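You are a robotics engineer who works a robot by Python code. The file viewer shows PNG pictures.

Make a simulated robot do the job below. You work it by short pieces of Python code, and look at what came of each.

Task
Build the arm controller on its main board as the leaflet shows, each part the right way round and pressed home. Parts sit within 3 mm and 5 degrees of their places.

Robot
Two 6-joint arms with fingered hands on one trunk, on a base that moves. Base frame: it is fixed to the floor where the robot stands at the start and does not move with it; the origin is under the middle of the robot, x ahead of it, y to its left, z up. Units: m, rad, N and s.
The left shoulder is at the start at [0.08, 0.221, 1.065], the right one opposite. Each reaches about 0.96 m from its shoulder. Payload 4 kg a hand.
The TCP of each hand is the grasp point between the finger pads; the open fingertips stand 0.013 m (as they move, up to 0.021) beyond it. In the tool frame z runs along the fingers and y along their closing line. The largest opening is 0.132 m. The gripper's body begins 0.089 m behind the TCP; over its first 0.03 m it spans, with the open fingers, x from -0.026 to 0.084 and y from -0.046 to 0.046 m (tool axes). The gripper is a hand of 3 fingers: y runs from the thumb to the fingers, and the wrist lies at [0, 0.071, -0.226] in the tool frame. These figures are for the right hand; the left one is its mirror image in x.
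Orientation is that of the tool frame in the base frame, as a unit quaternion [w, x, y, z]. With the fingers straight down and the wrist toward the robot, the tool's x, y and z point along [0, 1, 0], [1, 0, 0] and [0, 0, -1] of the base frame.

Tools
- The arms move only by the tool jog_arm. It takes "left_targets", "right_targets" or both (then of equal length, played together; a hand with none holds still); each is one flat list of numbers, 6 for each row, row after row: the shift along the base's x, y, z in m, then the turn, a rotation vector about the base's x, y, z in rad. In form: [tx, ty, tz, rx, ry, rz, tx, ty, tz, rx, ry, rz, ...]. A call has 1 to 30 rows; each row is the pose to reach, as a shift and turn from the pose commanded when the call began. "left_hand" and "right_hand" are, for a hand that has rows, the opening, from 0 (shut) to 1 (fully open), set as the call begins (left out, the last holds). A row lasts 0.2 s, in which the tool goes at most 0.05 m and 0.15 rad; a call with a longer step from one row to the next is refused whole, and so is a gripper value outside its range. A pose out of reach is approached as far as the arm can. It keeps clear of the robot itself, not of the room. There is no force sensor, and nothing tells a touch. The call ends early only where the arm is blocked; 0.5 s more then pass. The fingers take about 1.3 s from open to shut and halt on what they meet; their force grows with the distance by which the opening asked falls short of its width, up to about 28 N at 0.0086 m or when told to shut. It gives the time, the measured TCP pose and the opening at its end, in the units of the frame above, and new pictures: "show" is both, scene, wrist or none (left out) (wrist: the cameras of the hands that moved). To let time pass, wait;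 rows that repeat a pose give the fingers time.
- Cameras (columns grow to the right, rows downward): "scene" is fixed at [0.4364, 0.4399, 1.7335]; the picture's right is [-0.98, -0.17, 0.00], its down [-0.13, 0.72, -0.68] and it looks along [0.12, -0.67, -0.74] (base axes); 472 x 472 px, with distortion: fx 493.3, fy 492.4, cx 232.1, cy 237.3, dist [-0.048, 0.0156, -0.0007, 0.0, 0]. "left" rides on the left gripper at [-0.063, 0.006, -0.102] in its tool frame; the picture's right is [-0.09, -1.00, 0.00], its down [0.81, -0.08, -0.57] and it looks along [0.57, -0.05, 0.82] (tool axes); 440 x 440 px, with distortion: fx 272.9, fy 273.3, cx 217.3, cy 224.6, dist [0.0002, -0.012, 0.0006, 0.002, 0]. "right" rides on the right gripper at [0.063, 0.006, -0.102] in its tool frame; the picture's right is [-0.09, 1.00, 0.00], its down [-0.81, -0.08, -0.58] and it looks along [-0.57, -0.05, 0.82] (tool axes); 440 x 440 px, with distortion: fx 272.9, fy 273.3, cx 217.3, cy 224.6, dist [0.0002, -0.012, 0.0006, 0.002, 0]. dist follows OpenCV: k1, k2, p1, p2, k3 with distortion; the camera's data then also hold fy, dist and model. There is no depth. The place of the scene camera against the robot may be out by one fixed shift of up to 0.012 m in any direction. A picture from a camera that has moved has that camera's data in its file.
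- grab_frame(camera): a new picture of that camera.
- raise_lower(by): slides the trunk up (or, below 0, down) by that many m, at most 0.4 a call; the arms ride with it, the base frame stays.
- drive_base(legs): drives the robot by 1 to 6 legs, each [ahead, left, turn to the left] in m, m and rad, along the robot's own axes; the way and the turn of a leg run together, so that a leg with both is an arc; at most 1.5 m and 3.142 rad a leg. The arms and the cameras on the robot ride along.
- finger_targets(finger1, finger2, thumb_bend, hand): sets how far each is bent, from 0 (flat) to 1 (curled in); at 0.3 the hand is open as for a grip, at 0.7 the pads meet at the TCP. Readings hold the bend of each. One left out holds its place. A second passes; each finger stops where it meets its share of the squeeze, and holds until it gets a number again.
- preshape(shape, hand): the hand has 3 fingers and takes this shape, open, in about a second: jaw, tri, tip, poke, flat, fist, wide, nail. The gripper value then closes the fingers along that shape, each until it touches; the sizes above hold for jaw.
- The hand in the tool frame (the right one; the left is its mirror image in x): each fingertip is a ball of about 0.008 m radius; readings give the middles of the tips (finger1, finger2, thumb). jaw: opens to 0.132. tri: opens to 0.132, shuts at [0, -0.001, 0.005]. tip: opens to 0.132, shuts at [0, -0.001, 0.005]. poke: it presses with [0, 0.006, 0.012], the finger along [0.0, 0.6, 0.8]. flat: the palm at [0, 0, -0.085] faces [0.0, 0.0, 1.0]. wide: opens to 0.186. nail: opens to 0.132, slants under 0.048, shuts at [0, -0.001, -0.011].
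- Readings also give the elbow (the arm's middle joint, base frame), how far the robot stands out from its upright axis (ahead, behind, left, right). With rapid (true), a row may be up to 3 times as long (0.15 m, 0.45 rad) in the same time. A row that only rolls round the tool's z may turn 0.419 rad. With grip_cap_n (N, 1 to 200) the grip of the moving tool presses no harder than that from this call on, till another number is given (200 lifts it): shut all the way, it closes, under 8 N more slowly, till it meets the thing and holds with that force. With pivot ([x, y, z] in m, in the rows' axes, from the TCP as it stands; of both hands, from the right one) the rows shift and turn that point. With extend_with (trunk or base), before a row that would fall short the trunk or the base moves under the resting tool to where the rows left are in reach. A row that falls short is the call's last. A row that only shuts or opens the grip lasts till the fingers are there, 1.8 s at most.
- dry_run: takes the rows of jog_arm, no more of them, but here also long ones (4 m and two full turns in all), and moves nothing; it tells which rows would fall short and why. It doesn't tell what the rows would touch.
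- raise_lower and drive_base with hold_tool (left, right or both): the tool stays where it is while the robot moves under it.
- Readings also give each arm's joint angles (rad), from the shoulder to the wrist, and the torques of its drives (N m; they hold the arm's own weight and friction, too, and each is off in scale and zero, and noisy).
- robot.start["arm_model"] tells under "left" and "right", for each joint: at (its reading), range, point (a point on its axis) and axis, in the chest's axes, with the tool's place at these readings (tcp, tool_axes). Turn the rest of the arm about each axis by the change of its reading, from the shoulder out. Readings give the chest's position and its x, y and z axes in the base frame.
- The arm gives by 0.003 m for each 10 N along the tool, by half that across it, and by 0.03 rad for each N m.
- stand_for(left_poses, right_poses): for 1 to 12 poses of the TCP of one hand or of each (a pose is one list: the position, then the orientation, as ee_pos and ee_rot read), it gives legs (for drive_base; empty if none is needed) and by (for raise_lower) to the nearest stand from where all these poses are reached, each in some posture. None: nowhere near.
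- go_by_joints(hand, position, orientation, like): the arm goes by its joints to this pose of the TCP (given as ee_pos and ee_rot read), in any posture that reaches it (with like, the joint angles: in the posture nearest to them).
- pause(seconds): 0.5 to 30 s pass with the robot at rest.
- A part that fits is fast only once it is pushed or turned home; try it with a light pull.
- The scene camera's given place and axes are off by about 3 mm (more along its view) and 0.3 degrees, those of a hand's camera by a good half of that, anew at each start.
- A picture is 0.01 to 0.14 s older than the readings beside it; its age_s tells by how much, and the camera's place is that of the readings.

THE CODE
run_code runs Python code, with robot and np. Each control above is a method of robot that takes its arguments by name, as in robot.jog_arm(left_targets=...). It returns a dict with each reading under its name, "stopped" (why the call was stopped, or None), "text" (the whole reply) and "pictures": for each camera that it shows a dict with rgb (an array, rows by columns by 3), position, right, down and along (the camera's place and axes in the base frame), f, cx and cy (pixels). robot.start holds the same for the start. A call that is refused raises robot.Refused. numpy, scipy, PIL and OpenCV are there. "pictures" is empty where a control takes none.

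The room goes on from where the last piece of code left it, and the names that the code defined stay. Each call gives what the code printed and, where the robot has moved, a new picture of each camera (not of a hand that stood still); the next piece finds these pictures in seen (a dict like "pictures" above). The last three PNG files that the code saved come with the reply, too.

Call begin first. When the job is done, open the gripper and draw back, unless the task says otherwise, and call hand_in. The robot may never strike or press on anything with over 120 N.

Request:
begin()

```text
The code runs in /workdir/runs/start0.
clock: 0.0
left_ee_pos: [0.5744, 0.4013, 0.5205]
left_ee_rot: [0.104, 0.685, 0.685, 0.224]
left_grip_width: 0.1321
left_shape: jaw
left_bend: [0.3, 0.3, 0.3]
left_fingertips: [[-0.012, 0.0742, 0.005], [0.0125, 0.0737, 0.0051], [0.0005, -0.0753, 0.0035]]
left_joint angles: [0.3, 0.258, 0.0, 1.538, -0.23, -1.963, -0.312]
left_joint torques: [0.23, 12.9, 0.95, 7.36, -0.28, 0.02, -0.12]
left_elbow: [0.2061, 0.261, 0.7138]
right_ee_pos: [0.236, -0.2438, 1.1182]
right_ee_rot: [0.0, 0.707, 0.707, 0.0]
right_grip_width: 0.1319
right_shape: jaw
right_bend: [0.3, 0.3, 0.3]
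right_fingertips: [[0.0124, 0.0739, 0.0049], [-0.0115, 0.0744, 0.0046], [-0.0002, -0.0748, 0.0043]]
right_joint angles: [0.108, 1.389, 0.0, 2.318, 0.073, 1.881, -0.061]
right_joint torques: [-0.03, 12.75, -0.03, -2.03, 0.09, -0.57, 0.08]
right_elbow: [0.4531, -0.2628, 1.0355]
trunk travel left (down, up): [-0.318, 0.522]
robot x, y, heading: [-0.0001, -0.0046, 0.001]
stands out: [0.654, 0.29, 0.424, 0.316]
chest position: [0.0036, -0.0, 1.0644]
chest axes: [[1.0, 0.0, -0.0027], [0.0, 1.0, -0.0002], [0.0027, 0.0002, 1.0]]
at 0 s; pictures: scene, right, left
```

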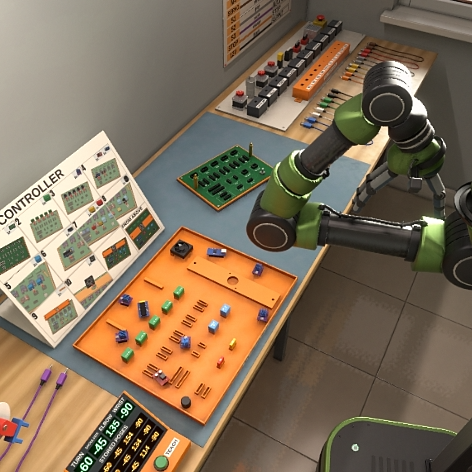

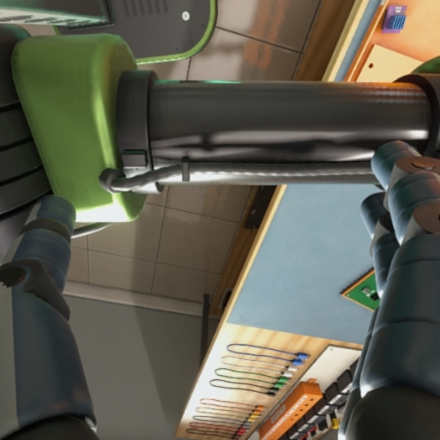

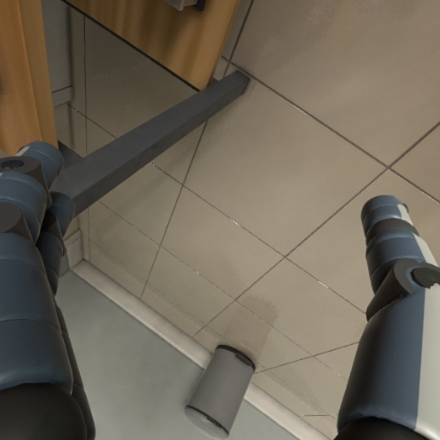

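```python
import numpy as np, cv2, json
from PIL import Image
S=robot.start
print(S.keys())
for k,v in S['pictures'].items():
    print(k,{a:b for a,b in v.items() if a!='rgb'})
print(S['arm_model'])
print(S['text'])
def up(img,box=None,s=3,name='a.png'):
    im=Image.fromarray(img)
    if box: im=im.crop(box)
    im=im.resize((int(im.width*s),int(im.height*s)),Image.BICUBIC)
    im.save(name)
sc=S['pictures']['scene']['rgb']
up(sc,(0,120,200,360),5,'a.png')
up(sc,(60,210,320,440),4,'b.png')
up(sc,(160,120,300,230),7,'c.png')
```

```text
dict_keys(['stopped', 'text', 'clock', 'left_ee_pos', 'left_ee_rot', 'left_grip_width', 'left_shape', 'left_bend', 'left_fingertips', 'left_joint angles', 'left_joint torques', 'left_elbow', 'right_ee_pos', 'right_ee_rot', 'right_grip_width', 'right_shape', 'right_bend', 'right_fingertips', 'right_joint angles', 'right_joint torques', 'right_elbow', 'trunk travel left (down, up)', 'robot x, y, heading', 'stands out', 'chest position', 'chest axes', 'pictures', 'arm_model'])
scene {'position': array([0.4364, 0.4399, 1.7335]), 'right': array([-0.9848, -0.1735,  0.    ]), 'down': array([-0.1275,  0.7239, -0.678 ]), 'along': array([ 0.1176, -0.6677, -0.7351]), 'f': 493.3, 'cx': 232.1, 'cy': 237.3, 'fy': 492.4, 'dist': array([-0.048 ,  0.0156, -0.0007,  0.    ,  0.    ]), 'model': 'radial', 'age_s': 0.128}
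right {'position': array([ 0.2423, -0.1818,  1.2201]), 'right': array([ 0.9958, -0.092 ,  0.0013]), 'down': array([-0.076 , -0.8141,  0.5757]), 'along': array([-0.052 , -0.5734, -0.8176]), 'f': 272.9, 'cx': 217.3, 'cy': 224.6, 'fy': 273.3, 'dist': array([ 0.0002, -0.012 ,  0.0006,  0.002 ,  0.    ]), 'model': 'radial', 'age_s': 0.112}
left {'position': array([0.5359, 0.323 , 0.603 ]), 'right': array([-0.8851, -0.0525, -0.4625]), 'down': array([-0.3584,  0.7107,  0.6053]), 'along': array([ 0.2969,  0.7015, -0.6479]), 'f': 272.9, 'cx': 217.3, 'cy': 224.6, 'fy': 273.3, 'dist': array([ 0.0002, -0.012 ,  0.0006,  0.002 ,  0.    ]), 'model': 'radial', 'age_s': 0.14}
{'left': {'at': [0.29985, 0.25831, 0.0, 1.53781, -0.23091, -1.96332, -0.31172], 'range': [[-1.8675, 1.8675], [-1.15192, 2.16421], [0.0, 0.0], [0.03491, 2.56563], [-2.86234, 2.86234], [-2.00713, 2.00713], [-3.00197, 3.00197]], 'point': [[0.0768, 0.2206, 0.104], [0.0771, 0.2206, 0.0004], [0.1049, 0.2291, -0.1083], [0.2047, 0.2598, -0.3521], [0.3147, 0.2938, -0.3643], [0.5311, 0.3608, -0.3118], [0.5155, 0.3714, -0.3792]], 'axis': [[-0.0027, -0.0002, 1.0], [0.2953, -0.9554, 0.0006], [0.0, 0.0, 0.0], [0.2953, -0.9554, 0.0006], [-0.9306, -0.2878, -0.2261], [0.3369, -0.9149, -0.2223], [0.224, -0.1514, 0.9628]], 'slides': [False, False, False, False, False, False, False], 'tcp': [0.5707, 0.4007, -0.5414], 'tool_axes': [[-0.0401, 0.9856, 0.1644], [0.8899, -0.0395, 0.4544], [0.4544, 0.1645, -0.8755]]}, 'right': {'at': [0.10786, 1.38946, 0.0, 2.3178, 0.07261, 1.88199, -0.06056], 'range': [[-1.8675, 1.8675], [-1.15192, 2.16421], [0.0, 0.0], [0.03491, 2.56563], [-2.86234, 2.86234], [-2.00713, 2.00713], [-3.00197, 3.00197]], 'point': [[0.0768, -0.221, 0.1039], [0.0771, -0.221, 0.0003], [0.1872, -0.2329, -0.0197], [0.4507, -0.2615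, -0.029], [0.4239, -0.2586, 0.0837], [0.2995, -0.2452, 0.2797], [0.2547, -0.2452, 0.2258]], 'axis': [[0.0027, 0.0002, -1.0], [-0.1077, -0.9942, -0.0005], [0.0, 0.0, 0.0], [-0.1077, -0.9942, -0.0005], [-0.5351, 0.0576, 0.8428], [-0.0467, -0.9982, 0.0385], [-0.6392, 0.0002, -0.7691]], 'slides': [False, False, False, False, False, False, False], 'tcp': [0.2298, -0.2452, 0.0537], 'tool_axes': [[0.0001, 1.0, 0.0002], [1.0, -0.0001, 0.0047], [0.0047, 0.0002, -1.0]]}}
clock: 0.0
left_ee_pos: [0.5744, 0.4013, 0.5205]
left_ee_rot: [0.104, 0.685, 0.685, 0.224]
left_grip_width: 0.1321
left_shape: jaw
left_bend: [0.3, 0.3, 0.3]
left_fingertips: [[-0.012, 0.0742, 0.005], [0.0125, 0.0737, 0.0051], [0.0005, -0.0753, 0.0035]]
left_joint angles: [0.3, 0.258, 0.0, 1.538, -0.23, -1.963, -0.312]
left_joint torques: [0.23, 12.9, 0.95, 7.36, -0.28, 0.02, -0.12]
left_elbow: [0.2061, 0.261, 0.7138]
right_ee_pos: [0.236, -0.2438, 1.1182]
right_ee_rot: [0.0, 0.707, 0.707, 0.0]
right_grip_width: 0.1319
right_shape: jaw
right_bend: [0.3, 0.3, 0.3]
right_fingertips: [[0.0124, 0.0739, 0.0049], [-0.0115, 0.0744, 0.0046], [-0.0002, -0.0748, 0.0043]]
right_joint angles: [0.108, 1.389, 0.0, 2.318, 0.073, 1.881, -0.061]
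right_joint torques: [-0.03, 12.75, -0.03, -2.03, 0.09, -0.57, 0.08]
right_elbow: [0.4531, -0.2628, 1.0355]
trunk travel left (down, up): [-0.318, 0.522]
robot x, y, heading: [-0.0001, -0.0046, 0.001]
stands out: [0.654, 0.29, 0.424, 0.316]
chest position: [0.0036, -0.0, 1.0644]
chest axes: [[1.0, 0.0, -0.0027], [0.0, 1.0, -0.0002], [0.0027, 0.0002, 1.0]]
at 0 s; pictures: a.png, b.png, c.png
```

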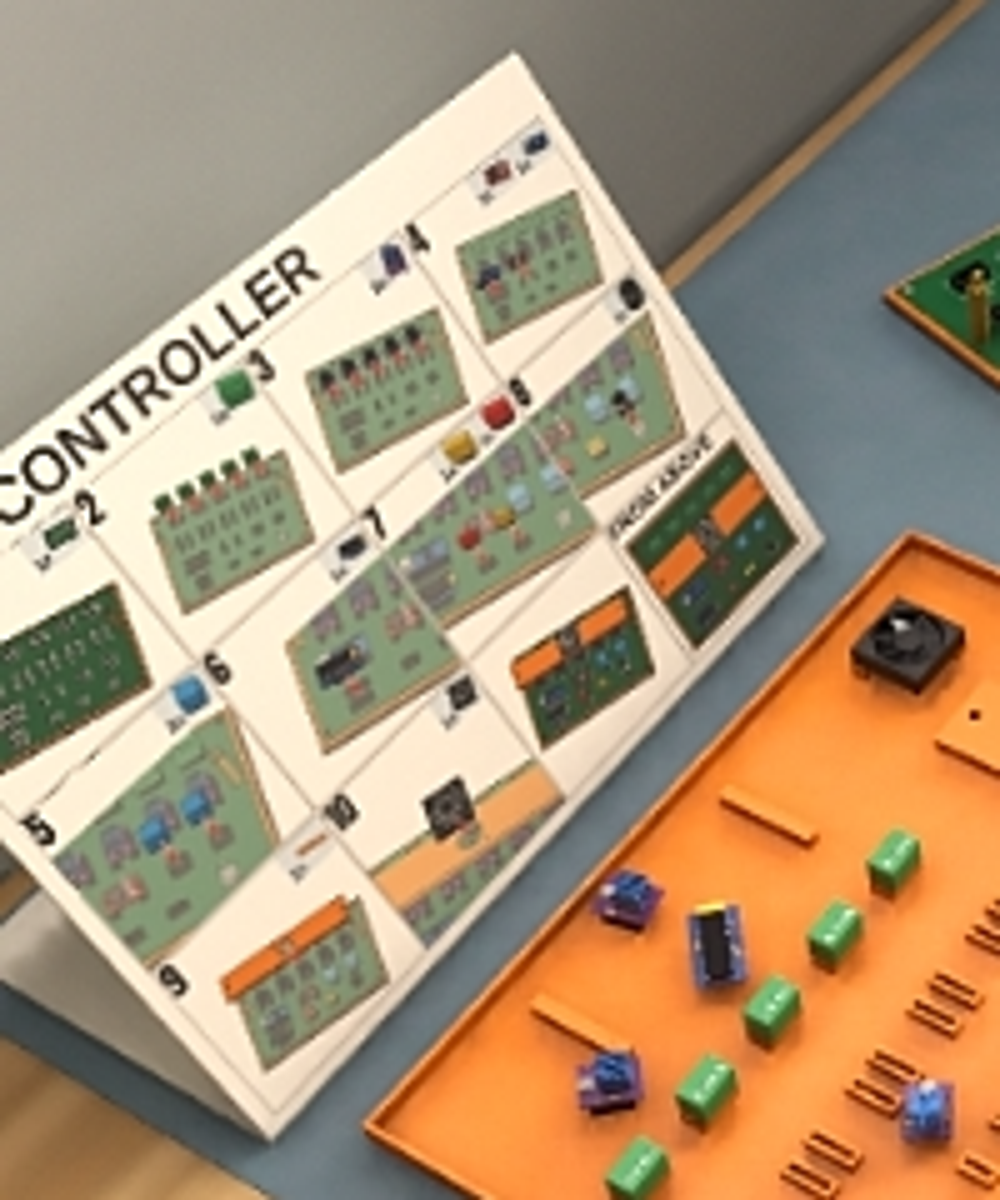

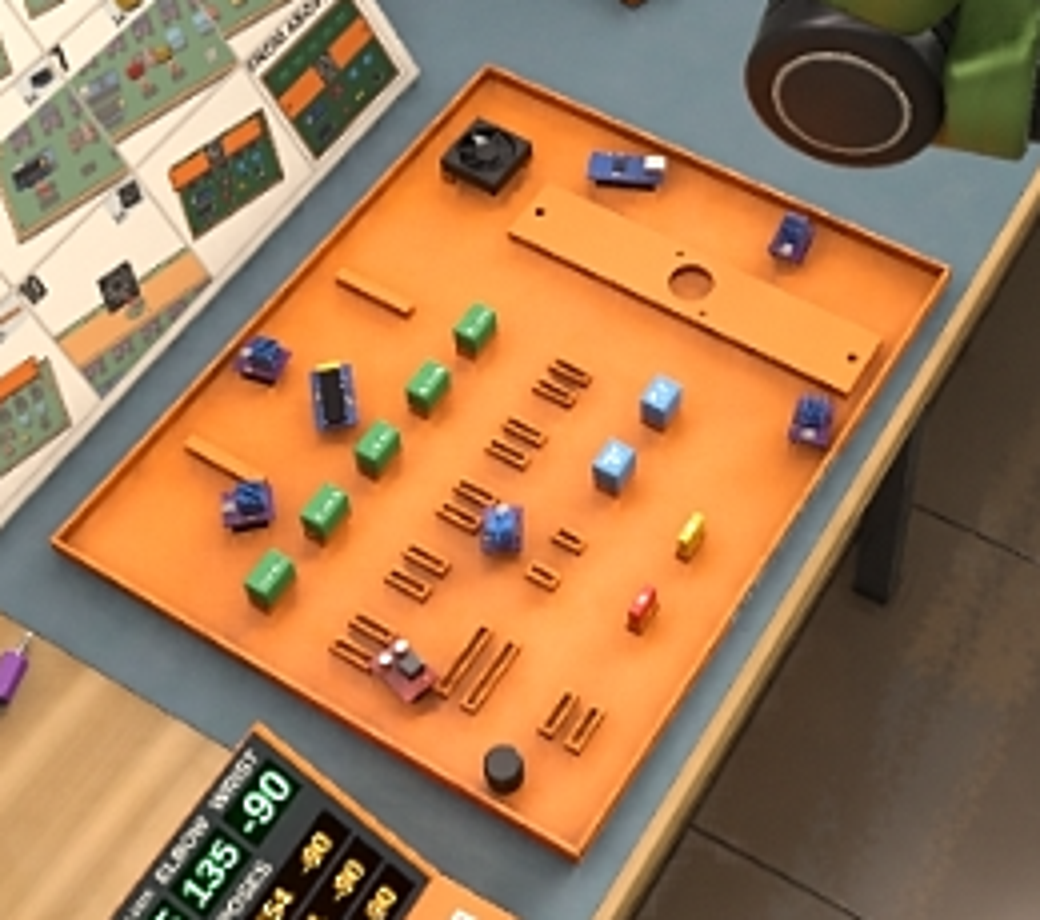

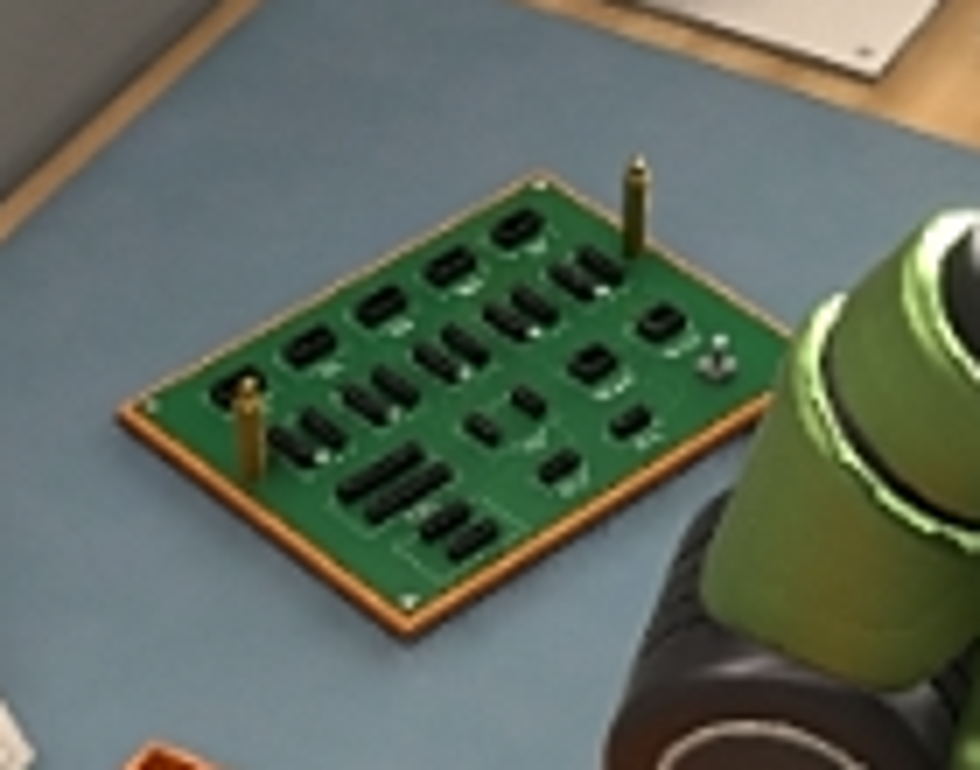

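```python
from scipy.spatial.transform import Rotation as Rot
import time, pickle, os
np.set_printoptions(precision=4,suppress=True,linewidth=160)
def Kof(c): return np.array([[c['f'],0,c['cx']],[0,c.get('fy',c['f']),c['cy']],[0,0,1.]])
def Rof(c): return np.array([c['right'],c['down'],c['along']],float)  # world->cam
def ray(c,uv):
    uv=np.array(uv,float).reshape(-1,1,2)
    n=cv2.undistortPoints(uv,Kof(c),np.array(c['dist'],float)).reshape(-1,2)
    d=np.c_[n,np.ones(len(n))]@Rof(c)
    return d/np.linalg.norm(d,axis=1,keepdims=True)
def onz(c,uv,z):
    d=ray(c,uv); p=np.array(c['position'])
    return p+d*((z-p[2])/d[:,2])[:,None]
def proj(c,P):
    P=np.array(P,float).reshape(-1,3)
    X=(P-np.array(c['position']))@Rof(c).T
    x=X[:,0]/X[:,2]; y=X[:,1]/X[:,2]
    k1,k2,p1,p2,k3=c['dist']; r2=x*x+y*y
    rad=1+k1*r2+k2*r2*r2+k3*r2**3
    xd=x*rad+2*p1*x*y+p2*(r2+2*x*x); yd=y*rad+p1*(r2+2*y*y)+2*p2*x*y
    return np.c_[c['f']*xd+c['cx'],c.get('fy',c['f'])*yd+c['cy']]
def tri(obs):
    A=np.zeros((3,3));b=np.zeros(3)
    for c,uv in obs:
        d=ray(c,uv)[0];M=np.eye(3)-np.outer(d,d);A+=M;b+=M@np.array(c['position'])
    P=np.linalg.solve(A,b)
    return P,[np.round(proj(c,P)[0]-np.array(uv),1) for c,uv in obs]
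c0=S['pictures']['scene']; r0=S['pictures']['right']; l0=S['pictures']['left']
# board corner seen in both
print(tri([(c0,(177,179)),(r0,(340,293))]))
print(tri([(c0,(237.5,145)),(r0,(340,293))]))
print(tri([(c0,(218,210)),(r0,(340,293))]))
print(tri([(c0,(258,269)),(r0,(395,17))]))
print(tri([(c0,(263,315)),(r0,(395,17))]))
for z in (0.7,0.75,0.8):
    print(z)
    print('tray',onz(c0,[(182,226),(297,277),(204,424),(73,345)],z))
    print('board',onz(c0,[(177,179),(237.5,145),(218,210)],z))
    print('edge',onz(c0,[(210,452),(370,165),(437,53)],z))
    print('leaflet',onz(c0,[(54,348),(165,228)],z))
```

```text
(array([ 1.3652, -2.5094, -0.7944]), [array([ 4.7, -9.1]), array([ 1.7, -7.5])])
(array([ 0.6942, -1.1737,  0.4607]), [array([ 0.9, 10.9]), array([ 4.1, 10.5])])
(array([ 0.6943, -1.0068,  0.4252]), [array([ 13.3, -21.3]), array([  7.9, -23.6])])
(array([ 0.4607, -0.2046,  0.8924]), [array([15.3, 15.4]), array([41.9, 21. ])])
(array([ 0.4723, -0.1875,  0.7906]), [array([1.5, 1.8]), array([3.4, 2.4])])
0.7
tray [[ 0.7532 -0.5177  0.7   ]
 [ 0.4071 -0.3872  0.7   ]
 [ 0.5668  0.0437  0.7   ]
 [ 0.9148 -0.0879  0.7   ]]
board [[ 0.8197 -0.7188  0.7   ]
 [ 0.6587 -0.9296  0.7   ]
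 [ 0.6628 -0.6016  0.7   ]]
edge [[ 0.5424  0.0988  0.7   ]
 [ 0.2084 -0.8995  0.7   ]
 [-0.1011 -1.7547  0.7   ]]
leaflet [[ 0.9565 -0.072   0.7   ]
 [ 0.8    -0.5013  0.7   ]]
0.75
tray [[ 0.7379 -0.4714  0.75  ]
 [ 0.4085 -0.3472  0.75  ]
 [ 0.5605  0.0628  0.75  ]
 [ 0.8917 -0.0624  0.75  ]]
board [[ 0.8012 -0.6628  0.75  ]
 [ 0.6479 -0.8634  0.75  ]
 [ 0.6519 -0.5512  0.75  ]]
edge [[ 0.5373  0.1153  0.75  ]
 [ 0.2194 -0.8347  0.75  ]
 [-0.0751 -1.6485  0.75  ]]
leaflet [[ 0.9313 -0.0472  0.75  ]
 [ 0.7824 -0.4557  0.75  ]]
0.8
tray [[ 0.7226 -0.425   0.8   ]
 [ 0.4099 -0.3072  0.8   ]
 [ 0.5541  0.082   0.8   ]
 [ 0.8685 -0.0368  0.8   ]]
board [[ 0.7826 -0.6067  0.8   ]
 [ 0.6372 -0.7971  0.8   ]
 [ 0.6409 -0.5008  0.8   ]]
edge [[ 0.5321  0.1318  0.8   ]
 [ 0.2304 -0.7699  0.8   ]
 [-0.0491 -1.5423  0.8   ]]
leaflet [[ 0.9061 -0.0224  0.8   ]
 [ 0.7648 -0.4102  0.8   ]]
at 0 s; pictures: none, as the robot has not moved
```

```python
from scipy.optimize import least_squares
AM=S['arm_model']
def q2R(q): return Rot.from_quat([q[1],q[2],q[3],q[0]]).as_matrix()
def R2q(R):
    q=Rot.from_matrix(R).as_quat(); return [float(q[3]),float(q[0]),float(q[1]),float(q[2])]
def rodr(a,t):
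    K=np.array([[0,-a[2],a[1]],[a[2],0,-a[0]],[-a[1],a[0],0]]); return np.eye(3)+np.sin(t)*K+(1-np.cos(t))*K@K
def fk(h,q,pts=False):
    m=AM[h]; R=np.eye(3); t=np.zeros(3); P=[]
    for i in range(7):
        a=np.array(m['axis'][i]); p=np.array(m['point'][i])
        P.append(R@p+t)
        if np.linalg.norm(a)<.5: continue
        a=a/np.linalg.norm(a)
        Ri=rodr(a,q[i]-m['at'][i]); ti=p-Ri@p
        t=R@ti+t; R=R@Ri
    pos=R@np.array(m['tcp'])+t; Rt=R@np.array(m['tool_axes']).T
    return (pos,Rt,np.array(P)) if pts else (pos,Rt)
for h in ('left','right'):
    p,R=fk(h,S[h+'_joint angles']); C=np.array(S['chest axes']).T
    print(C@p+S['chest position'],S[h+'_ee_pos']); print(C@R, q2R(S[h+'_ee_rot']))
    print(fk(h,[0]*7,True))
print('base', onz(c0,[(325,445),(345,420),(470,432),(318,470)],0.25))
print('leg', onz(c0,[(278,360)],0.0))
import os; print(os.cpu_count())
```

```text
[0.5728 0.4004 0.5213] [0.5744, 0.4013, 0.5205]
[[-0.0393  0.8909  0.4524]
 [ 0.9858 -0.0394  0.1634]
 [ 0.1635  0.4524 -0.8767]] [[-0.0394  0.8924  0.4496]
 [ 0.9856 -0.0394  0.1645]
 [ 0.1645  0.4496 -0.8779]]
(array([ 0.1705,  0.2208, -0.9345]), array([[ 0.0001,  0.7642,  0.645 ],
       [ 1.    , -0.0001,  0.0001],
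       [ 0.0002,  0.6449, -0.7642]]), array([[ 0.0768,  0.2206,  0.104 ],
       [ 0.0771,  0.2206,  0.0004],
       [ 0.0774,  0.2206, -0.1121],
       [ 0.1161,  0.2207, -0.3745],
       [ 0.0785,  0.2207, -0.484 ],
       [ 0.0791,  0.2208, -0.7165],
       [ 0.0793,  0.2208, -0.7865]]))
[ 0.2333 -0.2452  1.1175] [0.236, -0.2438, 1.1182]
[[-0.0004  1.      0.0007]
 [ 1.      0.0004  0.0001]
 [ 0.0001  0.0007 -1.    ]] [[ 0.  1.  0.]
 [ 1.  0.  0.]
 [ 0.  0. -1.]]
(array([ 0.1704, -0.2208, -0.9349]), array([[-0.0001,  0.7644,  0.6448],
       [ 1.    , -0.0001,  0.0002],
       [ 0.0002,  0.6448, -0.7644]]), array([[ 0.0768, -0.221 ,  0.1039],
       [ 0.0771, -0.221 ,  0.0003],
       [ 0.0774, -0.221 , -0.1122],
       [ 0.1161, -0.221 , -0.3746],
       [ 0.0784, -0.2209, -0.4842],
       [ 0.079 , -0.2208, -0.7167],
       [ 0.0792, -0.2208, -0.7868]]))
base [[ 0.2566 -0.128   0.25  ]
 [ 0.1999 -0.2149  0.25  ]
 [-0.1773 -0.239   0.25  ]
 [ 0.2726 -0.0527  0.25  ]]
leg [[ 0.4244 -0.5235  0.    ]]
2
at 0 s; pictures: none, as the robot has not moved
```

```python
J=[0,1,3,4,5,6]
def ik(h,p,R,seeds=None,q0=None):
    rg=np.array(AM[h]['range'])[J]
    def f(x):
        q=np.zeros(7);q[J]=x
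        pp,RR=fk(h,q)
        return np.r_[pp-p,0.2*Rot.from_matrix(RR@R.T).as_rotvec()]
    out=[]
    if q0 is not None: seeds=[np.array(q0)[J]]
    for s in seeds:
        s=np.clip(s,rg[:,0]+1e-3,rg[:,1]-1e-3)
        r=least_squares(f,s,bounds=(rg[:,0],rg[:,1]),max_nfev=40)
        if np.linalg.norm(r.fun)<1e-3:
            if not any(np.abs(o-r.x).max()<.05 for o in out): out.append(r.x)
    return out
# analytic IK (spherical wrist)
def aik(h,p,R):
    m=AM[h]; p0,R0,P0=fk(h,[0]*7,True)
    w_t=R0.T@(P0[5]-p0); w=p+R@w_t
    sh=P0[1]; d=w-sh
    q1=np.arctan2(d[1],d[0]); 
    r=np.hypot(d[0],d[1]); z=d[2]
    a=P0[3]-P0[1]; b=P0[5]-P0[3]
    la=np.hypot(a[0],a[2]); lb=np.hypot(b[0],b[2]); D=np.hypot(r,z)
    if D>la+lb-1e-4: return []
    aa=np.arctan2(a[0],-a[2]); ab=np.arctan2(b[0],-b[2])
    e=np.arccos(np.clip((D*D-la*la-lb*lb)/(2*la*lb),-1,1))
    q4=e+aa-ab
    q2=np.arctan2(r,-z)-np.arctan2(lb*np.sin(e),la+lb*np.cos(e))-aa
    q=np.array([q1 if h=='left' else -q1,q2,0,q4,0,0,0])
    _,Ra=fk(h,q)
    Rw=R0@Ra.T@R@R0.T   # = R5 R6 R7 in zero pose
    ax=[]
    for i in (4,5,6):
        qq=np.zeros(7);qq[i]=1.0
        ax.append(Rot.from_matrix(fk(h,qq)[1]@R0.T).as_rotvec())
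    e1=Rot.from_matrix(Rw).as_euler('ZYZ')
    out=[]
    for s in (e1,np.array([e1[0]+np.pi,-e1[1],e1[2]+np.pi])):
        s=(s+np.pi)%(2*np.pi)-np.pi
        qq=q.copy(); qq[4]=s[0]*np.sign(ax[0][2]); qq[5]=s[1]*np.sign(ax[1][1]); qq[6]=s[2]*np.sign(ax[2][2])
        out.append(qq)
    return out
def margin(h,q):
    rg=np.array(AM[h]['range'])[J]; return float(np.min(np.minimum(q[J]-rg[:,0],rg[:,1]-q[J])))
def Rdown(psi):
    # tool y along heading psi (rad), z down
    y=np.array([np.cos(psi),np.sin(psi),0]); z=np.array([0,0,-1.]); return np.c_[np.cross(y,z),y,z]
for h in ('left','right'):
    p,R=fk(h,S[h+'_joint angles']); print(aik(h,p,R),S[h+'_joint angles'])
for chz in (1.1,1.25,1.4):
  print('chest z',chz)
  for name,(u,v) in dict(boardfar=(0.88,-0.48),boardnear=(0.75,-0.35),trayfl=(0.78,0.17),traynr=(0.53,-0.1),traynl=(0.53,0.18)).items():
    s=''
    for psi in range(0,360,30):
        p=np.array([u-0.22,v-0.0,0.8-chz]); so=aik('right',p,Rdown(np.radians(psi)))
        s+=' '+('   --   ' if not so else '%4.1f/%4.1f'%tuple(margin('right',q) for q in so))
    print('%10s'%name,s)
```

```text
[array([ 0.2998,  0.258 ,  0.    ,  1.538 , -0.2304, -1.9631, -0.3111]), array([0.2998, 0.258 , 0.    , 1.538 , 2.9112, 1.9631, 2.8305])] [0.3, 0.258, 0.0, 1.538, -0.23, -1.963, -0.312]
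[array([ 0.1085,  1.389 ,  0.    ,  2.318 , -3.0678, -1.881 ,  3.0809]), array([ 0.1085,  1.389 ,  0.    ,  2.318 ,  0.0738,  1.881 , -0.0607])] [0.108, 1.389, 0.0, 2.318, 0.073, 1.881, -0.061]
chest z 1.1
  boardfar  -0.4/-0.4 -0.3/-0.3 -0.0/-0.0  0.2/ 0.2  0.4/ 0.2 -0.0/-0.2  0.2/ 0.0  0.3/ 0.3  0.1/ 0.1 -0.2/-0.2 -0.4/-0.4 -0.4/-0.4
 boardnear  -0.9/-0.9 -0.6/-0.6 -0.4/-0.4 -0.1/-0.1  0.1/ 0.1  0.0/-0.1  0.1/-0.1  0.0/ 0.0 -0.1/-0.1 -0.4/-0.4 -0.7/-0.7 -0.9/-0.9
    trayfl  -0.4/-0.4 -0.5/-0.5 -0.5/-0.5 -0.3/-0.3 -0.1/-0.1  0.1/ 0.1  0.3/ 0.2 -0.0/-0.2  0.2/-0.0  0.3/ 0.3  0.0/ 0.0 -0.2/-0.2
    traynr  -0.8/-0.8 -1.0/-1.0 -0.8/-0.8 -0.6/-0.6 -0.4/-0.4 -0.2/-0.2 -0.2/-0.2 -0.2/-0.2 -0.2/-0.2 -0.3/-0.3 -0.4/-0.4 -0.6/-0.6
    traynl  -0.5/-0.5 -0.8/-0.8 -1.0/-1.0 -0.8/-0.8 -0.5/-0.5 -0.3/-0.3 -0.0/-0.0  0.1/ 0.1 -0.1/-0.3  0.1/ 0.1 -0.0/-0.0 -0.3/-0.3
chest z 1.25
  boardfar     --     0.1/ 0.1  0.2/ 0.2  0.5/ 0.4  0.6/ 0.2 -0.0/-0.2  0.3/ 0.0  0.6/ 0.3  0.3/ 0.3  0.1/ 0.1    --       --   
 boardnear  -0.6/-0.6 -0.4/-0.4 -0.1/-0.1  0.1/ 0.1  0.4/ 0.2  0.1/-0.1  0.1/-0.1  0.4/ 0.3  0.1/ 0.1 -0.2/-0.2 -0.4/-0.4 -0.6/-0.6
    trayfl  -0.1/-0.1    --       --    -0.0/-0.0  0.2/ 0.2  0.4/ 0.4  0.6/ 0.2  0.0/-0.2  0.3/-0.0  0.6/ 0.3  0.3/ 0.3  0.1/ 0.1
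    traynr  -0.7/-0.7 -0.8/-0.8 -0.7/-0.7 -0.4/-0.4 -0.1/-0.1  0.1/ 0.1  0.1/ 0.1 -0.1/-0.2  0.1/ 0.1  0.2/ 0.2 -0.2/-0.2 -0.5/-0.5
    traynl  -0.3/-0.3 -0.5/-0.5 -0.6/-0.6 -0.5/-0.5 -0.3/-0.3 -0.0/-0.0  0.3/ 0.3  0.4/ 0.1 -0.1/-0.3  0.4/ 0.1  0.3/ 0.3 -0.0/-0.0
chest z 1.4
  boardfar     --       --       --     0.4/ 0.4  0.7/ 0.3  0.0/-0.2  0.5/ 0.1  0.6/ 0.4    --       --       --       --   
 boardnear  -0.2/-0.2 -0.1/-0.1  0.2/ 0.2  0.5/ 0.4  0.8/ 0.3  0.2/-0.1  0.2/-0.0  0.8/ 0.3  0.5/ 0.4  0.2/ 0.2 -0.1/-0.1 -0.2/-0.2
    trayfl     --       --       --       --       --     0.6/ 0.4  0.8/ 0.3  0.1/-0.1  0.4/ 0.1  0.8/ 0.4  0.3/ 0.3    --   
    traynr  -0.3/-0.3 -0.4/-0.4 -0.3/-0.3 -0.1/-0.1  0.2/ 0.2  0.5/ 0.4  0.5/ 0.2 -0.1/-0.2  0.5/ 0.2  0.5/ 0.4  0.2/ 0.2 -0.1/-0.1
    traynl   0.0/ 0.0 -0.2/-0.2 -0.2/-0.3 -0.2/-0.2  0.0/ 0.0  0.3/ 0.3  0.6/ 0.4  0.6/ 0.1 -0.1/-0.3  0.6/ 0.2  0.6/ 0.4  0.3/ 0.3
at 0 s; pictures: none, as the robot has not moved
```

```python
ST=dict(S)
def upd(r):
    global ST
    ST=dict(ST); ST.update({k:v for k,v in r.items() if k!='pictures'})
    if r.get('stopped'): print('STOPPED:',r['stopped'])
    return r
def pose(h): return np.array(ST[h+'_ee_pos']),q2R(ST[h+'_ee_rot'])
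def rows_to(h,p=None,R=None,step=0.04,astep=0.12,hold=0):
    p0,R0=pose(h)
    dp=np.zeros(3) if p is None else np.array(p)-p0
    rv=np.zeros(3) if R is None else Rot.from_matrix(R@R0.T).as_rotvec()
    n=int(max(1,np.ceil(np.linalg.norm(dp)/step),np.ceil(np.linalg.norm(rv)/astep)))
    rows=[np.r_[dp,rv]*(i+1)/n for i in range(n)]
    return rows+[rows[-1]]*hold
def flat(rows): return [float(x) for r in rows for x in r]
def move(h,p=None,R=None,step=0.04,astep=0.12,hold=0,**kw):
    for it in range(6):
        rows=rows_to(h,p,R,step,astep,hold)
        last=len(rows)<=30
        r=upd(robot.jog_arm(**{h+'_targets':flat(rows[:30])},**kw))
        if last or r['stopped']: break
    return r
def rel(h,d,rv=(0,0,0),step=0.04,astep=0.12,hold=0,**kw):
    d=np.array(d,float);rv=np.array(rv,float)
    n=int(max(1,np.ceil(np.linalg.norm(d)/step-1e-9),np.ceil(np.linalg.norm(rv)/astep-1e-9)))
    rows=[np.r_[d,rv]*(i+1)/n for i in range(n)]; rows+= [rows[-1]]*hold
    return upd(robot.jog_arm(**{h+'_targets':flat(rows)},**kw))
def info(h='right'):
    p,R=pose(h); print(h,p,'psi %.1f'%np.degrees(np.arctan2(R[1,1],R[0,1])),'z',R[:,2],'w',ST[h+'_grip_width'],'q',ST[h+'_joint angles'])
r=rel('left',[-0.15,0.05,0.0])
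print(r['text'])
r=upd(robot.raise_lower(by=0.25))
print(r['text'])
```

```text
clock: 1.4
left_ee_pos: [0.4211, 0.4501, 0.5213]
left_ee_rot: [0.106, 0.686, 0.685, 0.224]
left_grip_width: 0.1321
left_shape: jaw
left_bend: [0.3, 0.3, 0.3]
left_fingertips: [[-0.012, 0.0742, 0.005], [0.0125, 0.0737, 0.0051], [0.0005, -0.0753, 0.0035]]
left_joint angles: [0.56, -0.052, 0.0, 1.918, -0.272, -1.969, -0.595]
left_joint torques: [-0.4, 7.76, 0.67, 7.2, -0.31, 0.0, 0.0]
left_elbow: [0.0947, 0.2324, 0.6944]
right_ee_pos: [0.2363, -0.2438, 1.1178]
right_ee_rot: [-0.001, 0.707, 0.707, 0.0]
right_grip_width: 0.1319
right_shape: jaw
right_bend: [0.3, 0.3, 0.3]
right_fingertips: [[0.0124, 0.0739, 0.0049], [-0.0115, 0.0744, 0.0046], [-0.0002, -0.0748, 0.0043]]
right_joint angles: [0.106, 1.386, 0.0, 2.316, 0.072, 1.885, -0.059]
right_joint torques: [-0.6, 12.79, -0.32, -2.37, 0.15, -0.48, 0.11]
right_elbow: [0.4517, -0.261, 1.034]
left joints allow a turn about the tool's z of: [2.269, -0.175]
trunk travel left (down, up): [-0.318, 0.522]
robot x, y, heading: [-0.0001, -0.0046, 0.001]
stands out: [0.53, 0.29, 0.477, 0.315]
chest position: [0.0015, 0.0006, 1.065]
chest axes: [[1.0, -0.0001, -0.0022], [0.0001, 1.0, -0.0001], [0.0022, 0.0001, 1.0]]
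clock: 5.1
left_ee_pos: [0.4228, 0.4498, 0.77]
left_ee_rot: [0.103, 0.685, 0.686, 0.223]
left_grip_width: 0.1321
left_shape: jaw
left_bend: [0.3, 0.3, 0.3]
left_fingertips: [[-0.012, 0.0742, 0.005], [0.0125, 0.0737, 0.0051], [0.0005, -0.0753, 0.0035]]
left_joint angles: [0.559, -0.051, 0.0, 1.92, -0.274, -1.972, -0.595]
left_joint torques: [0.65, 7.38, 0.48, 7.86, -0.28, -0.05, -0.14]
left_elbow: [0.0955, 0.2322, 0.9354]
right_ee_pos: [0.2365, -0.2447, 1.367]
right_ee_rot: [-0.001, 0.707, 0.707, 0.0]
right_grip_width: 0.1319
right_shape: jaw
right_bend: [0.3, 0.3, 0.3]
right_fingertips: [[0.0124, 0.0739, 0.0049], [-0.0115, 0.0744, 0.0046], [-0.0002, -0.0748, 0.0043]]
right_joint angles: [0.108, 1.391, 0.0, 2.314, 0.073, 1.883, -0.059]
right_joint torques: [0.5, 12.73, -0.78, -2.08, 0.25, -0.67, -0.01]
right_elbow: [0.4534, -0.262, 1.2852]
trunk travel left (down, up): [-0.568, 0.272]
robot x, y, heading: [-0.0001, -0.0046, 0.001]
stands out: [0.531, 0.29, 0.477, 0.316]
chest position: [0.0042, 0.0002, 1.3138]
chest axes: [[1.0, 0.0, -0.0024], [0.0, 1.0, -0.0002], [0.0024, 0.0002, 1.0]]
at 5 s; pictures: scene, right, left
```

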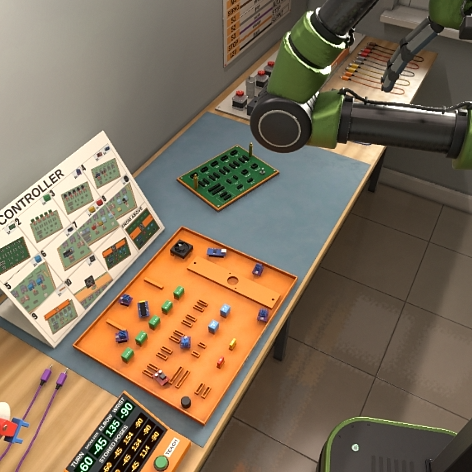

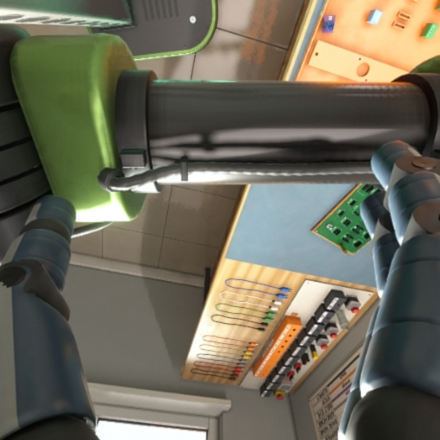

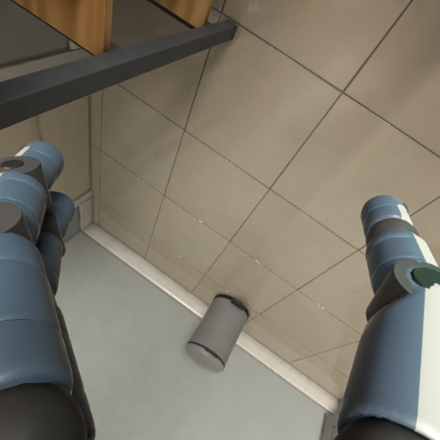

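```python
def chest():
    return np.array(ST['chest position']),np.array(ST['chest axes']).T
def sol(h,p,R):
    cp,C=chest(); so=aik(h,C.T@(np.array(p)-cp),C.T@R)
    return [(np.round(q,2),round(margin(h,q),2)) for q in so]
pl=np.array([0.38,0.50,1.05]); Rl=Rdown(np.radians(-90))
print(sol('left',pl,Rl))
pr=np.array([0.42,-0.3,1.12]); Rr=Rdown(np.radians(100))
print(sol('right',pr,Rr))
for h,p,R in (('left',pl,Rl),('right',pr,Rr)):
    print(robot.dry_run(**{h+'_targets':flat(rows_to(h,p,R))})['text'])
```

```text
[(array([ 0.61,  0.4 ,  0.  ,  2.29, -0.67, -2.13, -2.71]), -0.12), (array([0.61, 0.4 , 0.  , 2.29, 2.47, 2.13, 0.43]), -0.12)]
[(array([ 0.03,  0.56,  0.  ,  2.41, -1.18, -2.39, -2.89]), -0.38), (array([0.03, 0.56, 0.  , 2.41, 1.97, 2.39, 0.25]), -0.38)]
left hand would fall short: row 2, 3, 4, 5, 6, 7, 8, 9, 10, 11, 12, 13, 14 (row 2: joint 5 at its end (1 is at the shoulder); short by 0.012 m and 0.052 rad; the last pose is in reach with the trunk moved by 0.05 m; with extend_with the robot looks for a place from which the rows are in reach)
left fingertips at the last pose, as now bent (base frame): [[0.367, 0.426, 1.047], [0.391, 0.426, 1.047], [0.379, 0.575, 1.047]]
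right hand would fall short: row 3, 4, 5, 6, 7, 8, 9, 10, 11, 12, 13, 14, 15 (row 3: joint 5 at its end (1 is at the shoulder); short by 0.012 m and 0.052 rad; the last pose is in reach with the trunk moved by 0.2 m; with extend_with the robot looks for a place from which the rows are in reach)
right fingertips at the last pose, as now bent (base frame): [[0.394, -0.229, 1.116], [0.417, -0.225, 1.116], [0.431, -0.374, 1.117]]
at 5 s; pictures: scene
```

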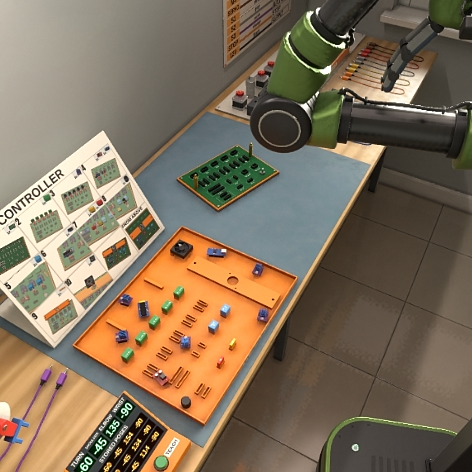

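```python
def fkw(h,q):
    cp,C=chest(); p,R=fk(h,q); return C@p+cp,C@R
def goj(h,p,R,like=None):
    kw={} if like is None else {'like':[float(x) for x in like]}
    return upd(robot.go_by_joints(hand=h,position=[float(x) for x in p],orientation=R2q(R),**kw))
r=upd(robot.raise_lower(by=0.10))
ql=[0.9,0.0,0,2.2,-0.27,-1.6,-0.6]
print(fkw('left',ql))
p,R=fkw('left',ql)
r=goj('left',p,R,ql); info('left')
Rr=Rot.from_rotvec([0,-0.45,0]).as_matrix()@Rdown(np.radians(90))
pr=np.array([0.5,-0.25,1.1])
print(sol('right',pr,Rr))
```

```text
(array([0.3993, 0.638 , 1.0681]), array([[-0.4176,  0.6058,  0.6772],
       [ 0.7605, -0.1747,  0.6254],
       [ 0.4972,  0.7762, -0.3878]]))
left [0.3988 0.6378 1.0677] psi -16.0 z [ 0.6764  0.6248 -0.3901] w 0.1321 q [0.904, -0.005, 0.0, 2.21, -0.267, -1.602, -0.604]
[(array([-0.13,  0.15,  0.  ,  2.36, -0.84, -1.99, -1.84]), 0.02), (array([-0.13,  0.15,  0.  ,  2.36,  2.3 ,  1.99,  1.3 ]), 0.02)]
at 9 s; pictures: scene, right, left
```

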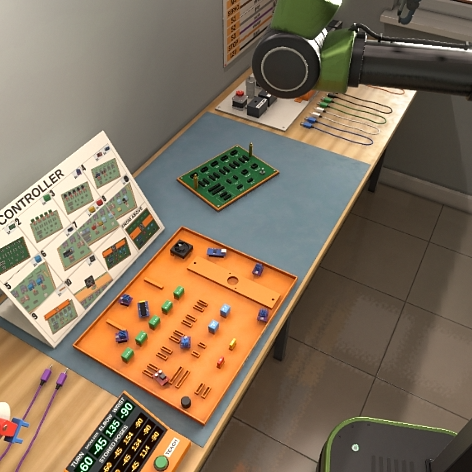

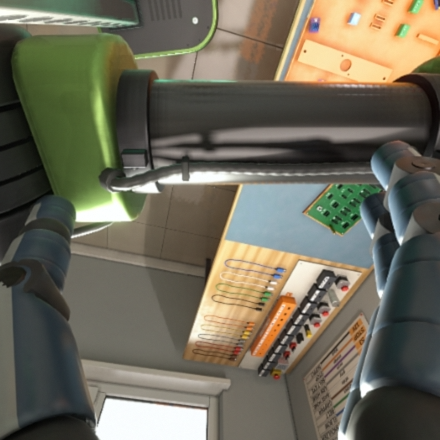

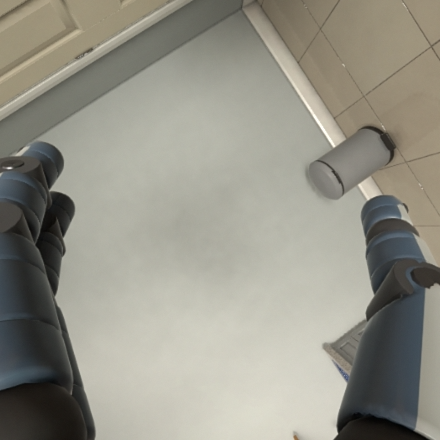

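```python
def goA(h,p,R):
    so=sol(h,p,R); so=[s for s in so if s[0][5]<0]
    print(so)
    return goj(h,p,R,so[0][0])
Rr=Rot.from_rotvec([0,-0.40,0]).as_matrix()@Rdown(np.radians(80))
pr=np.array([0.58,-0.17,1.05])
r=goA('right',pr,Rr); info()
```

```text
[(array([-0.28,  0.32,  0.  ,  1.95, -0.85, -2.06, -1.48]), -0.05)]
Traceback (most recent call last):
  File "code8", line 8, in <module>
    r=goA('right',pr,Rr); info()
  File "code8", line 5, in goA
    return goj(h,p,R,so[0][0])
  File "code7", line 6, in goj
    return upd(robot.go_by_joints(hand=h,position=[float(x) for x in p],orientation=R2q(R),**kw))
               ~~~~~~~~~~~~~~~~~~^^^^^^^^^^^^^^^^^^^^^^^^^^^^^^^^^^^^^^^^^^^^^^^^^^^^^^^^^^^^^^^
Refused: it found no way there; nothing moved
at 9 s; pictures: scene
```

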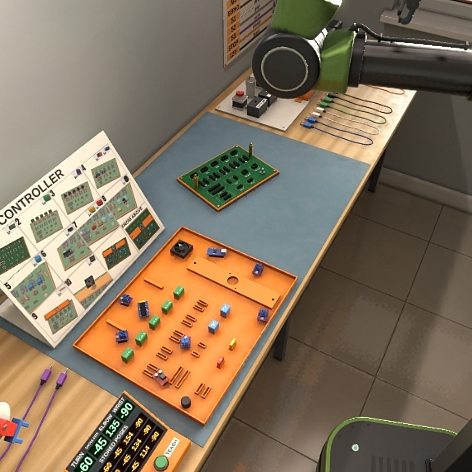

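```python
qa=np.array(ST['right_joint angles']); qb=np.array([0.05,0.35,0,1.75,-0.85,-1.75,-1.5])
for t in np.linspace(0,1,7):
    print(fkw('right',qa+(qb-qa)*t)[0])
qm=np.array([0.3,0.2,0,2.0,0,0.3,-0.5]); print(fkw('right',qm))
for t in np.linspace(0,1,5):
    print(fkw('right',qa+(qm-qa)*t)[0])
for t in np.linspace(0,1,5):
    print(fkw('right',qm+(qb-qm)*t)[0])
```

```text
[ 0.2323 -0.2449  1.4684]
[ 0.1694 -0.1836  1.5723]
[ 0.2741 -0.1464  1.7193]
[ 0.5172 -0.1661  1.7446]
[ 0.7398 -0.2371  1.5687]
[ 0.7848 -0.3168  1.2708]
[ 0.6308 -0.351   1.0176]
(array([ 0.5484, -0.3202,  1.4484]), array([[ 0.6265, -0.7734,  0.0969],
       [ 0.7247,  0.6238,  0.2926],
       [-0.2867, -0.1131,  0.9513]]))
[ 0.2323 -0.2449  1.4684]
[ 0.1939 -0.2356  1.5075]
[ 0.2489 -0.2388  1.5753]
[ 0.3926 -0.2695  1.578 ]
[ 0.5484 -0.3202  1.4484]
[ 0.5484 -0.3202  1.4484]
[ 0.6898 -0.3021  1.3565]
[ 0.7541 -0.3146  1.2187]
[ 0.7265 -0.3421  1.0915]
[ 0.6308 -0.351   1.0176]
at 9 s; pictures: none, as the robot has not moved
```

```python
def goq(h,q):
    p,R=fkw(h,q); return goj(h,p,R,q)
qb=np.array([0.05,0.35,0,1.85,-0.85,-1.7,-1.5])
for q in (qa+(qm-qa)*.5,qm,np.array([0.2,0.2,0,2.0,-0.3,-0.8,-1.0]),qb):
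    r=goq('right',q); info()
```

```text
Traceback (most recent call last):
  File "code10", line 6, in <module>
    r=goq('right',q); info()
  File "code10", line 3, in goq
    p,R=fkw(h,q); return goj(h,p,R,q)
                         ~~~^^^^^^^^^
  File "code7", line 6, in goj
    return upd(robot.go_by_joints(hand=h,position=[float(x) for x in p],orientation=R2q(R),**kw))
               ~~~~~~~~~~~~~~~~~~^^^^^^^^^^^^^^^^^^^^^^^^^^^^^^^^^^^^^^^^^^^^^^^^^^^^^^^^^^^^^^^
Refused: it found no way there; nothing moved
at 9 s; pictures: scene
```

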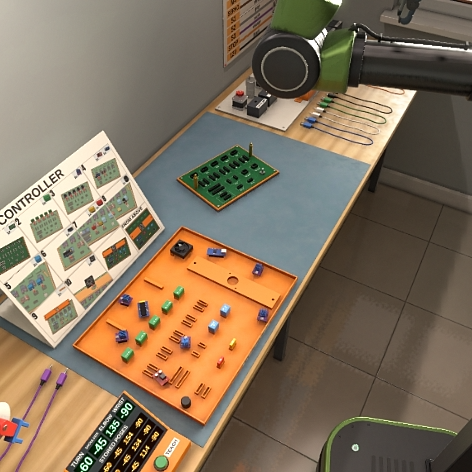

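```python
for q in ([0.11,1.1,0,1.9,0.07,1.0,-0.06],[0.2,0.6,0,1.9,0.0,0.4,-0.3],[0.2,0.4,0,1.9,-0.3,-0.8,-1.0],qb):
    print(fkw('right',q)[0])
    try:
        r=goq('right',np.array(q)); info()
    except robot.Refused as e: print(e)
```

```text
[ 0.2898 -0.2548  1.6861]
it found no way there; nothing moved
[ 0.522  -0.283   1.6112]
it found no way there; nothing moved
[ 0.7671 -0.3225  1.305 ]
it found no way there; nothing moved
[ 0.6438 -0.3526  1.0628]
right [ 0.6441 -0.3529  1.0619] psi 75.5 z [ 0.5279 -0.177  -0.8306] w 0.1319 q [0.052, 0.349, 0.0, 1.859, -0.848, -1.705, -1.506]
at 17 s; pictures: scene, right
```

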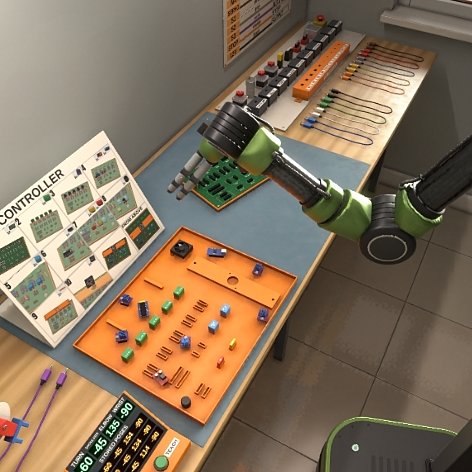

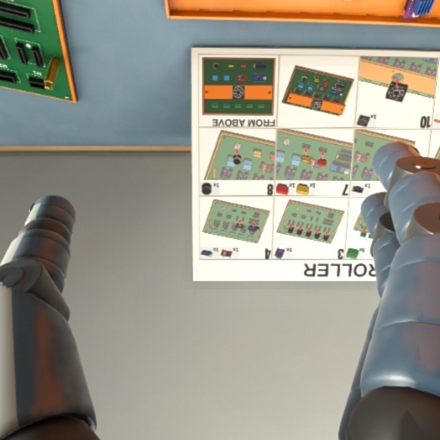

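```python
c1=seen['right']; s1=seen['scene']
print({a:b for a,b in c1.items() if a!='rgb'})
p,R=pose('right'); 
Rc=R.T@Rof(c1).T; pc=R.T@(c1['position']-p); print(pc,Rc)
print('leaf BR',tri([(c0,(165,228)),(c1,(191,47))]))
print('leaf TR',tri([(c0,(103,130.3)),(c1,(193,280))]))
print('tray',tri([(c0,(182,226.5)),(c1,(166,17))]))
print('board',tri([(c0,(177,178.5)),(c1,(77,101))]))
print('post',tri([(c0,(195.3,174)),(c1,(47,88))]))
up(np.rot90(c1['rgb'],2).copy(),(0,150,260,400),4,'a.png')
```

```text
{'position': array([ 0.5403, -0.3169,  1.1121]), 'right': array([0.3266, 0.9452, 0.0042]), 'down': array([ 0.3393, -0.1213,  0.9329]), 'along': array([ 0.8822, -0.3032, -0.3603]), 'f': 272.9, 'cx': 217.3, 'cy': 224.6, 'fy': 273.3, 'dist': array([ 0.0002, -0.012 ,  0.0006,  0.002 ,  0.    ]), 'model': 'radial', 'age_s': 0.133}
[ 0.063   0.0065 -0.1029] [[-0.0945 -0.8152 -0.5715]
 [ 0.9956 -0.0764 -0.0555]
 [ 0.0016 -0.5743  0.8187]]
leaf BR (array([ 0.7696, -0.4322,  0.7695]), [array([1.6, 1.8]), array([-0.3,  5.6])])
leaf TR (array([ 0.9139, -0.4827,  1.0413]), [array([ 0.2, -0.7]), array([ 0.8, -0.9])])
tray (array([ 0.7243, -0.4435,  0.7726]), [array([1.8, 1.7]), array([0.4, 6.7])])
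board (array([ 0.7995, -0.6595,  0.7509]), [array([0.3, 1.1]), array([-0.7,  1.8])])
post (array([ 0.7363, -0.6421,  0.7925]), [array([0.2, 1. ]), array([-0.7,  1.9])])
at 17 s; pictures: a.png
```

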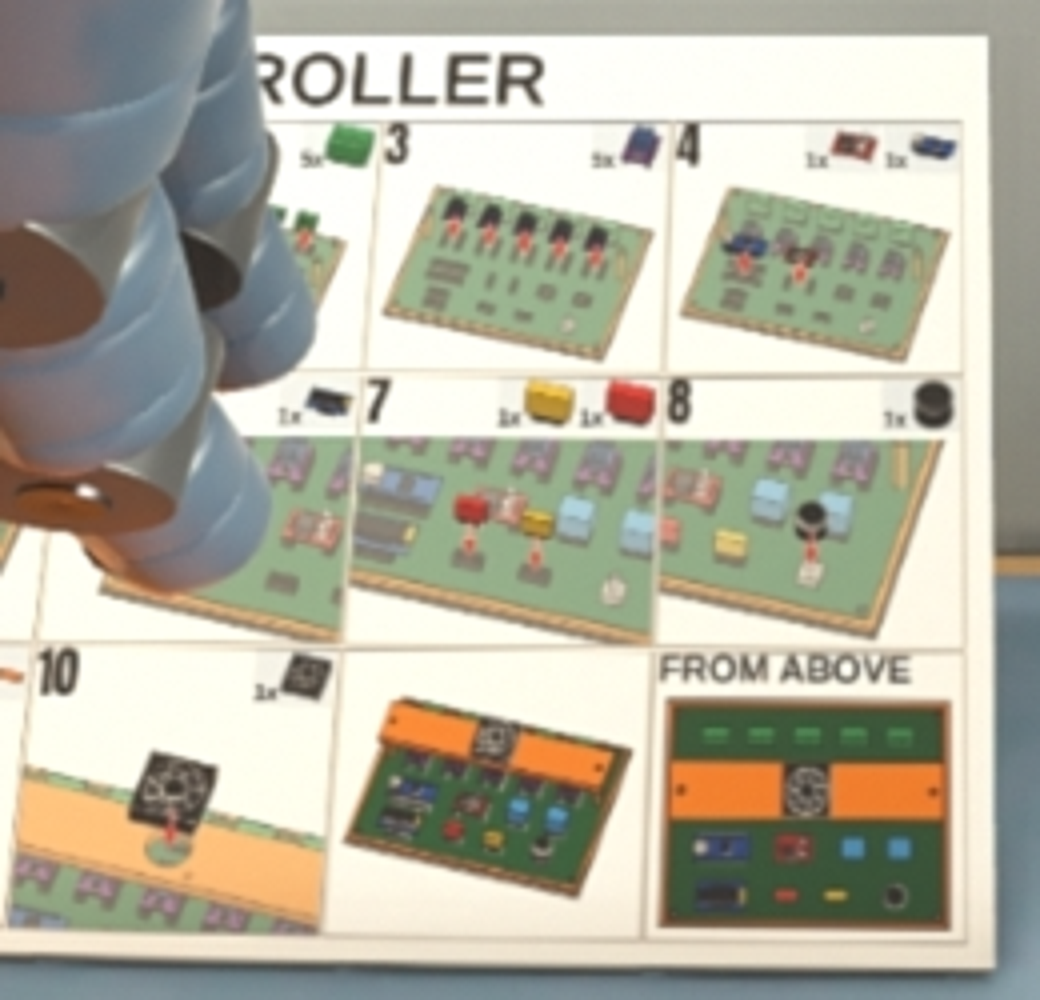

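```python
r=goq('left',np.array([1.35,0.0,0,2.2,-0.27,-1.6,-0.6])); info('left')
r=upd(robot.drive_base(legs=[[0,0,-0.323],[0.18,0,0]]))
print(r['text'])
```

```text
left [0.1857 0.7361 1.0681] psi 9.7 z [ 0.3462  0.853  -0.3906] w 0.1321 q [1.365, 0.0, 0.0, 2.206, -0.253, -1.604, -0.616]
clock: 21.4
left_ee_pos: [0.5834, 0.5787, 1.0678]
left_ee_rot: [0.036, 0.495, 0.67, 0.552]
left_grip_width: 0.1321
left_shape: jaw
left_bend: [0.3, 0.3, 0.3]
left_fingertips: [[-0.012, 0.0742, 0.005], [0.0125, 0.0737, 0.0051], [0.0005, -0.0753, 0.0035]]
left_joint angles: [1.356, -0.002, 0.0, 2.206, -0.265, -1.602, -0.606]
left_joint torques: [0.54, 7.99, 0.8, 7.77, -0.11, 0.67, -0.03]
left_elbow: [0.3351, 0.1591, 1.0425]
right_ee_pos: [0.6686, -0.5979, 1.0619]
right_ee_rot: [0.271, 0.267, 0.919, -0.104]
right_grip_width: 0.1319
right_shape: jaw
right_bend: [0.3, 0.3, 0.3]
right_fingertips: [[0.0124, 0.0739, 0.0049], [-0.0115, 0.0744, 0.0046], [-0.0002, -0.0748, 0.0043]]
right_joint angles: [0.051, 0.349, 0.0, 1.857, -0.848, -1.705, -1.506]
right_joint torques: [-0.32, 11.34, -0.32, 5.48, -0.61, 0.58, 0.16]
right_elbow: [0.3304, -0.3535, 1.0753]
trunk travel left (down, up): [-0.667, 0.173]
robot x, y, heading: [0.1694, -0.0539, -0.329]
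stands out: [0.689, 0.29, 0.764, 0.439]
chest position: [0.1743, -0.0593, 1.4148]
chest axes: [[0.9472, -0.3206, -0.0032], [0.3206, 0.9472, -0.0006], [0.0032, -0.0005, 1.0]]
at 21 s; pictures: scene, right, left
```

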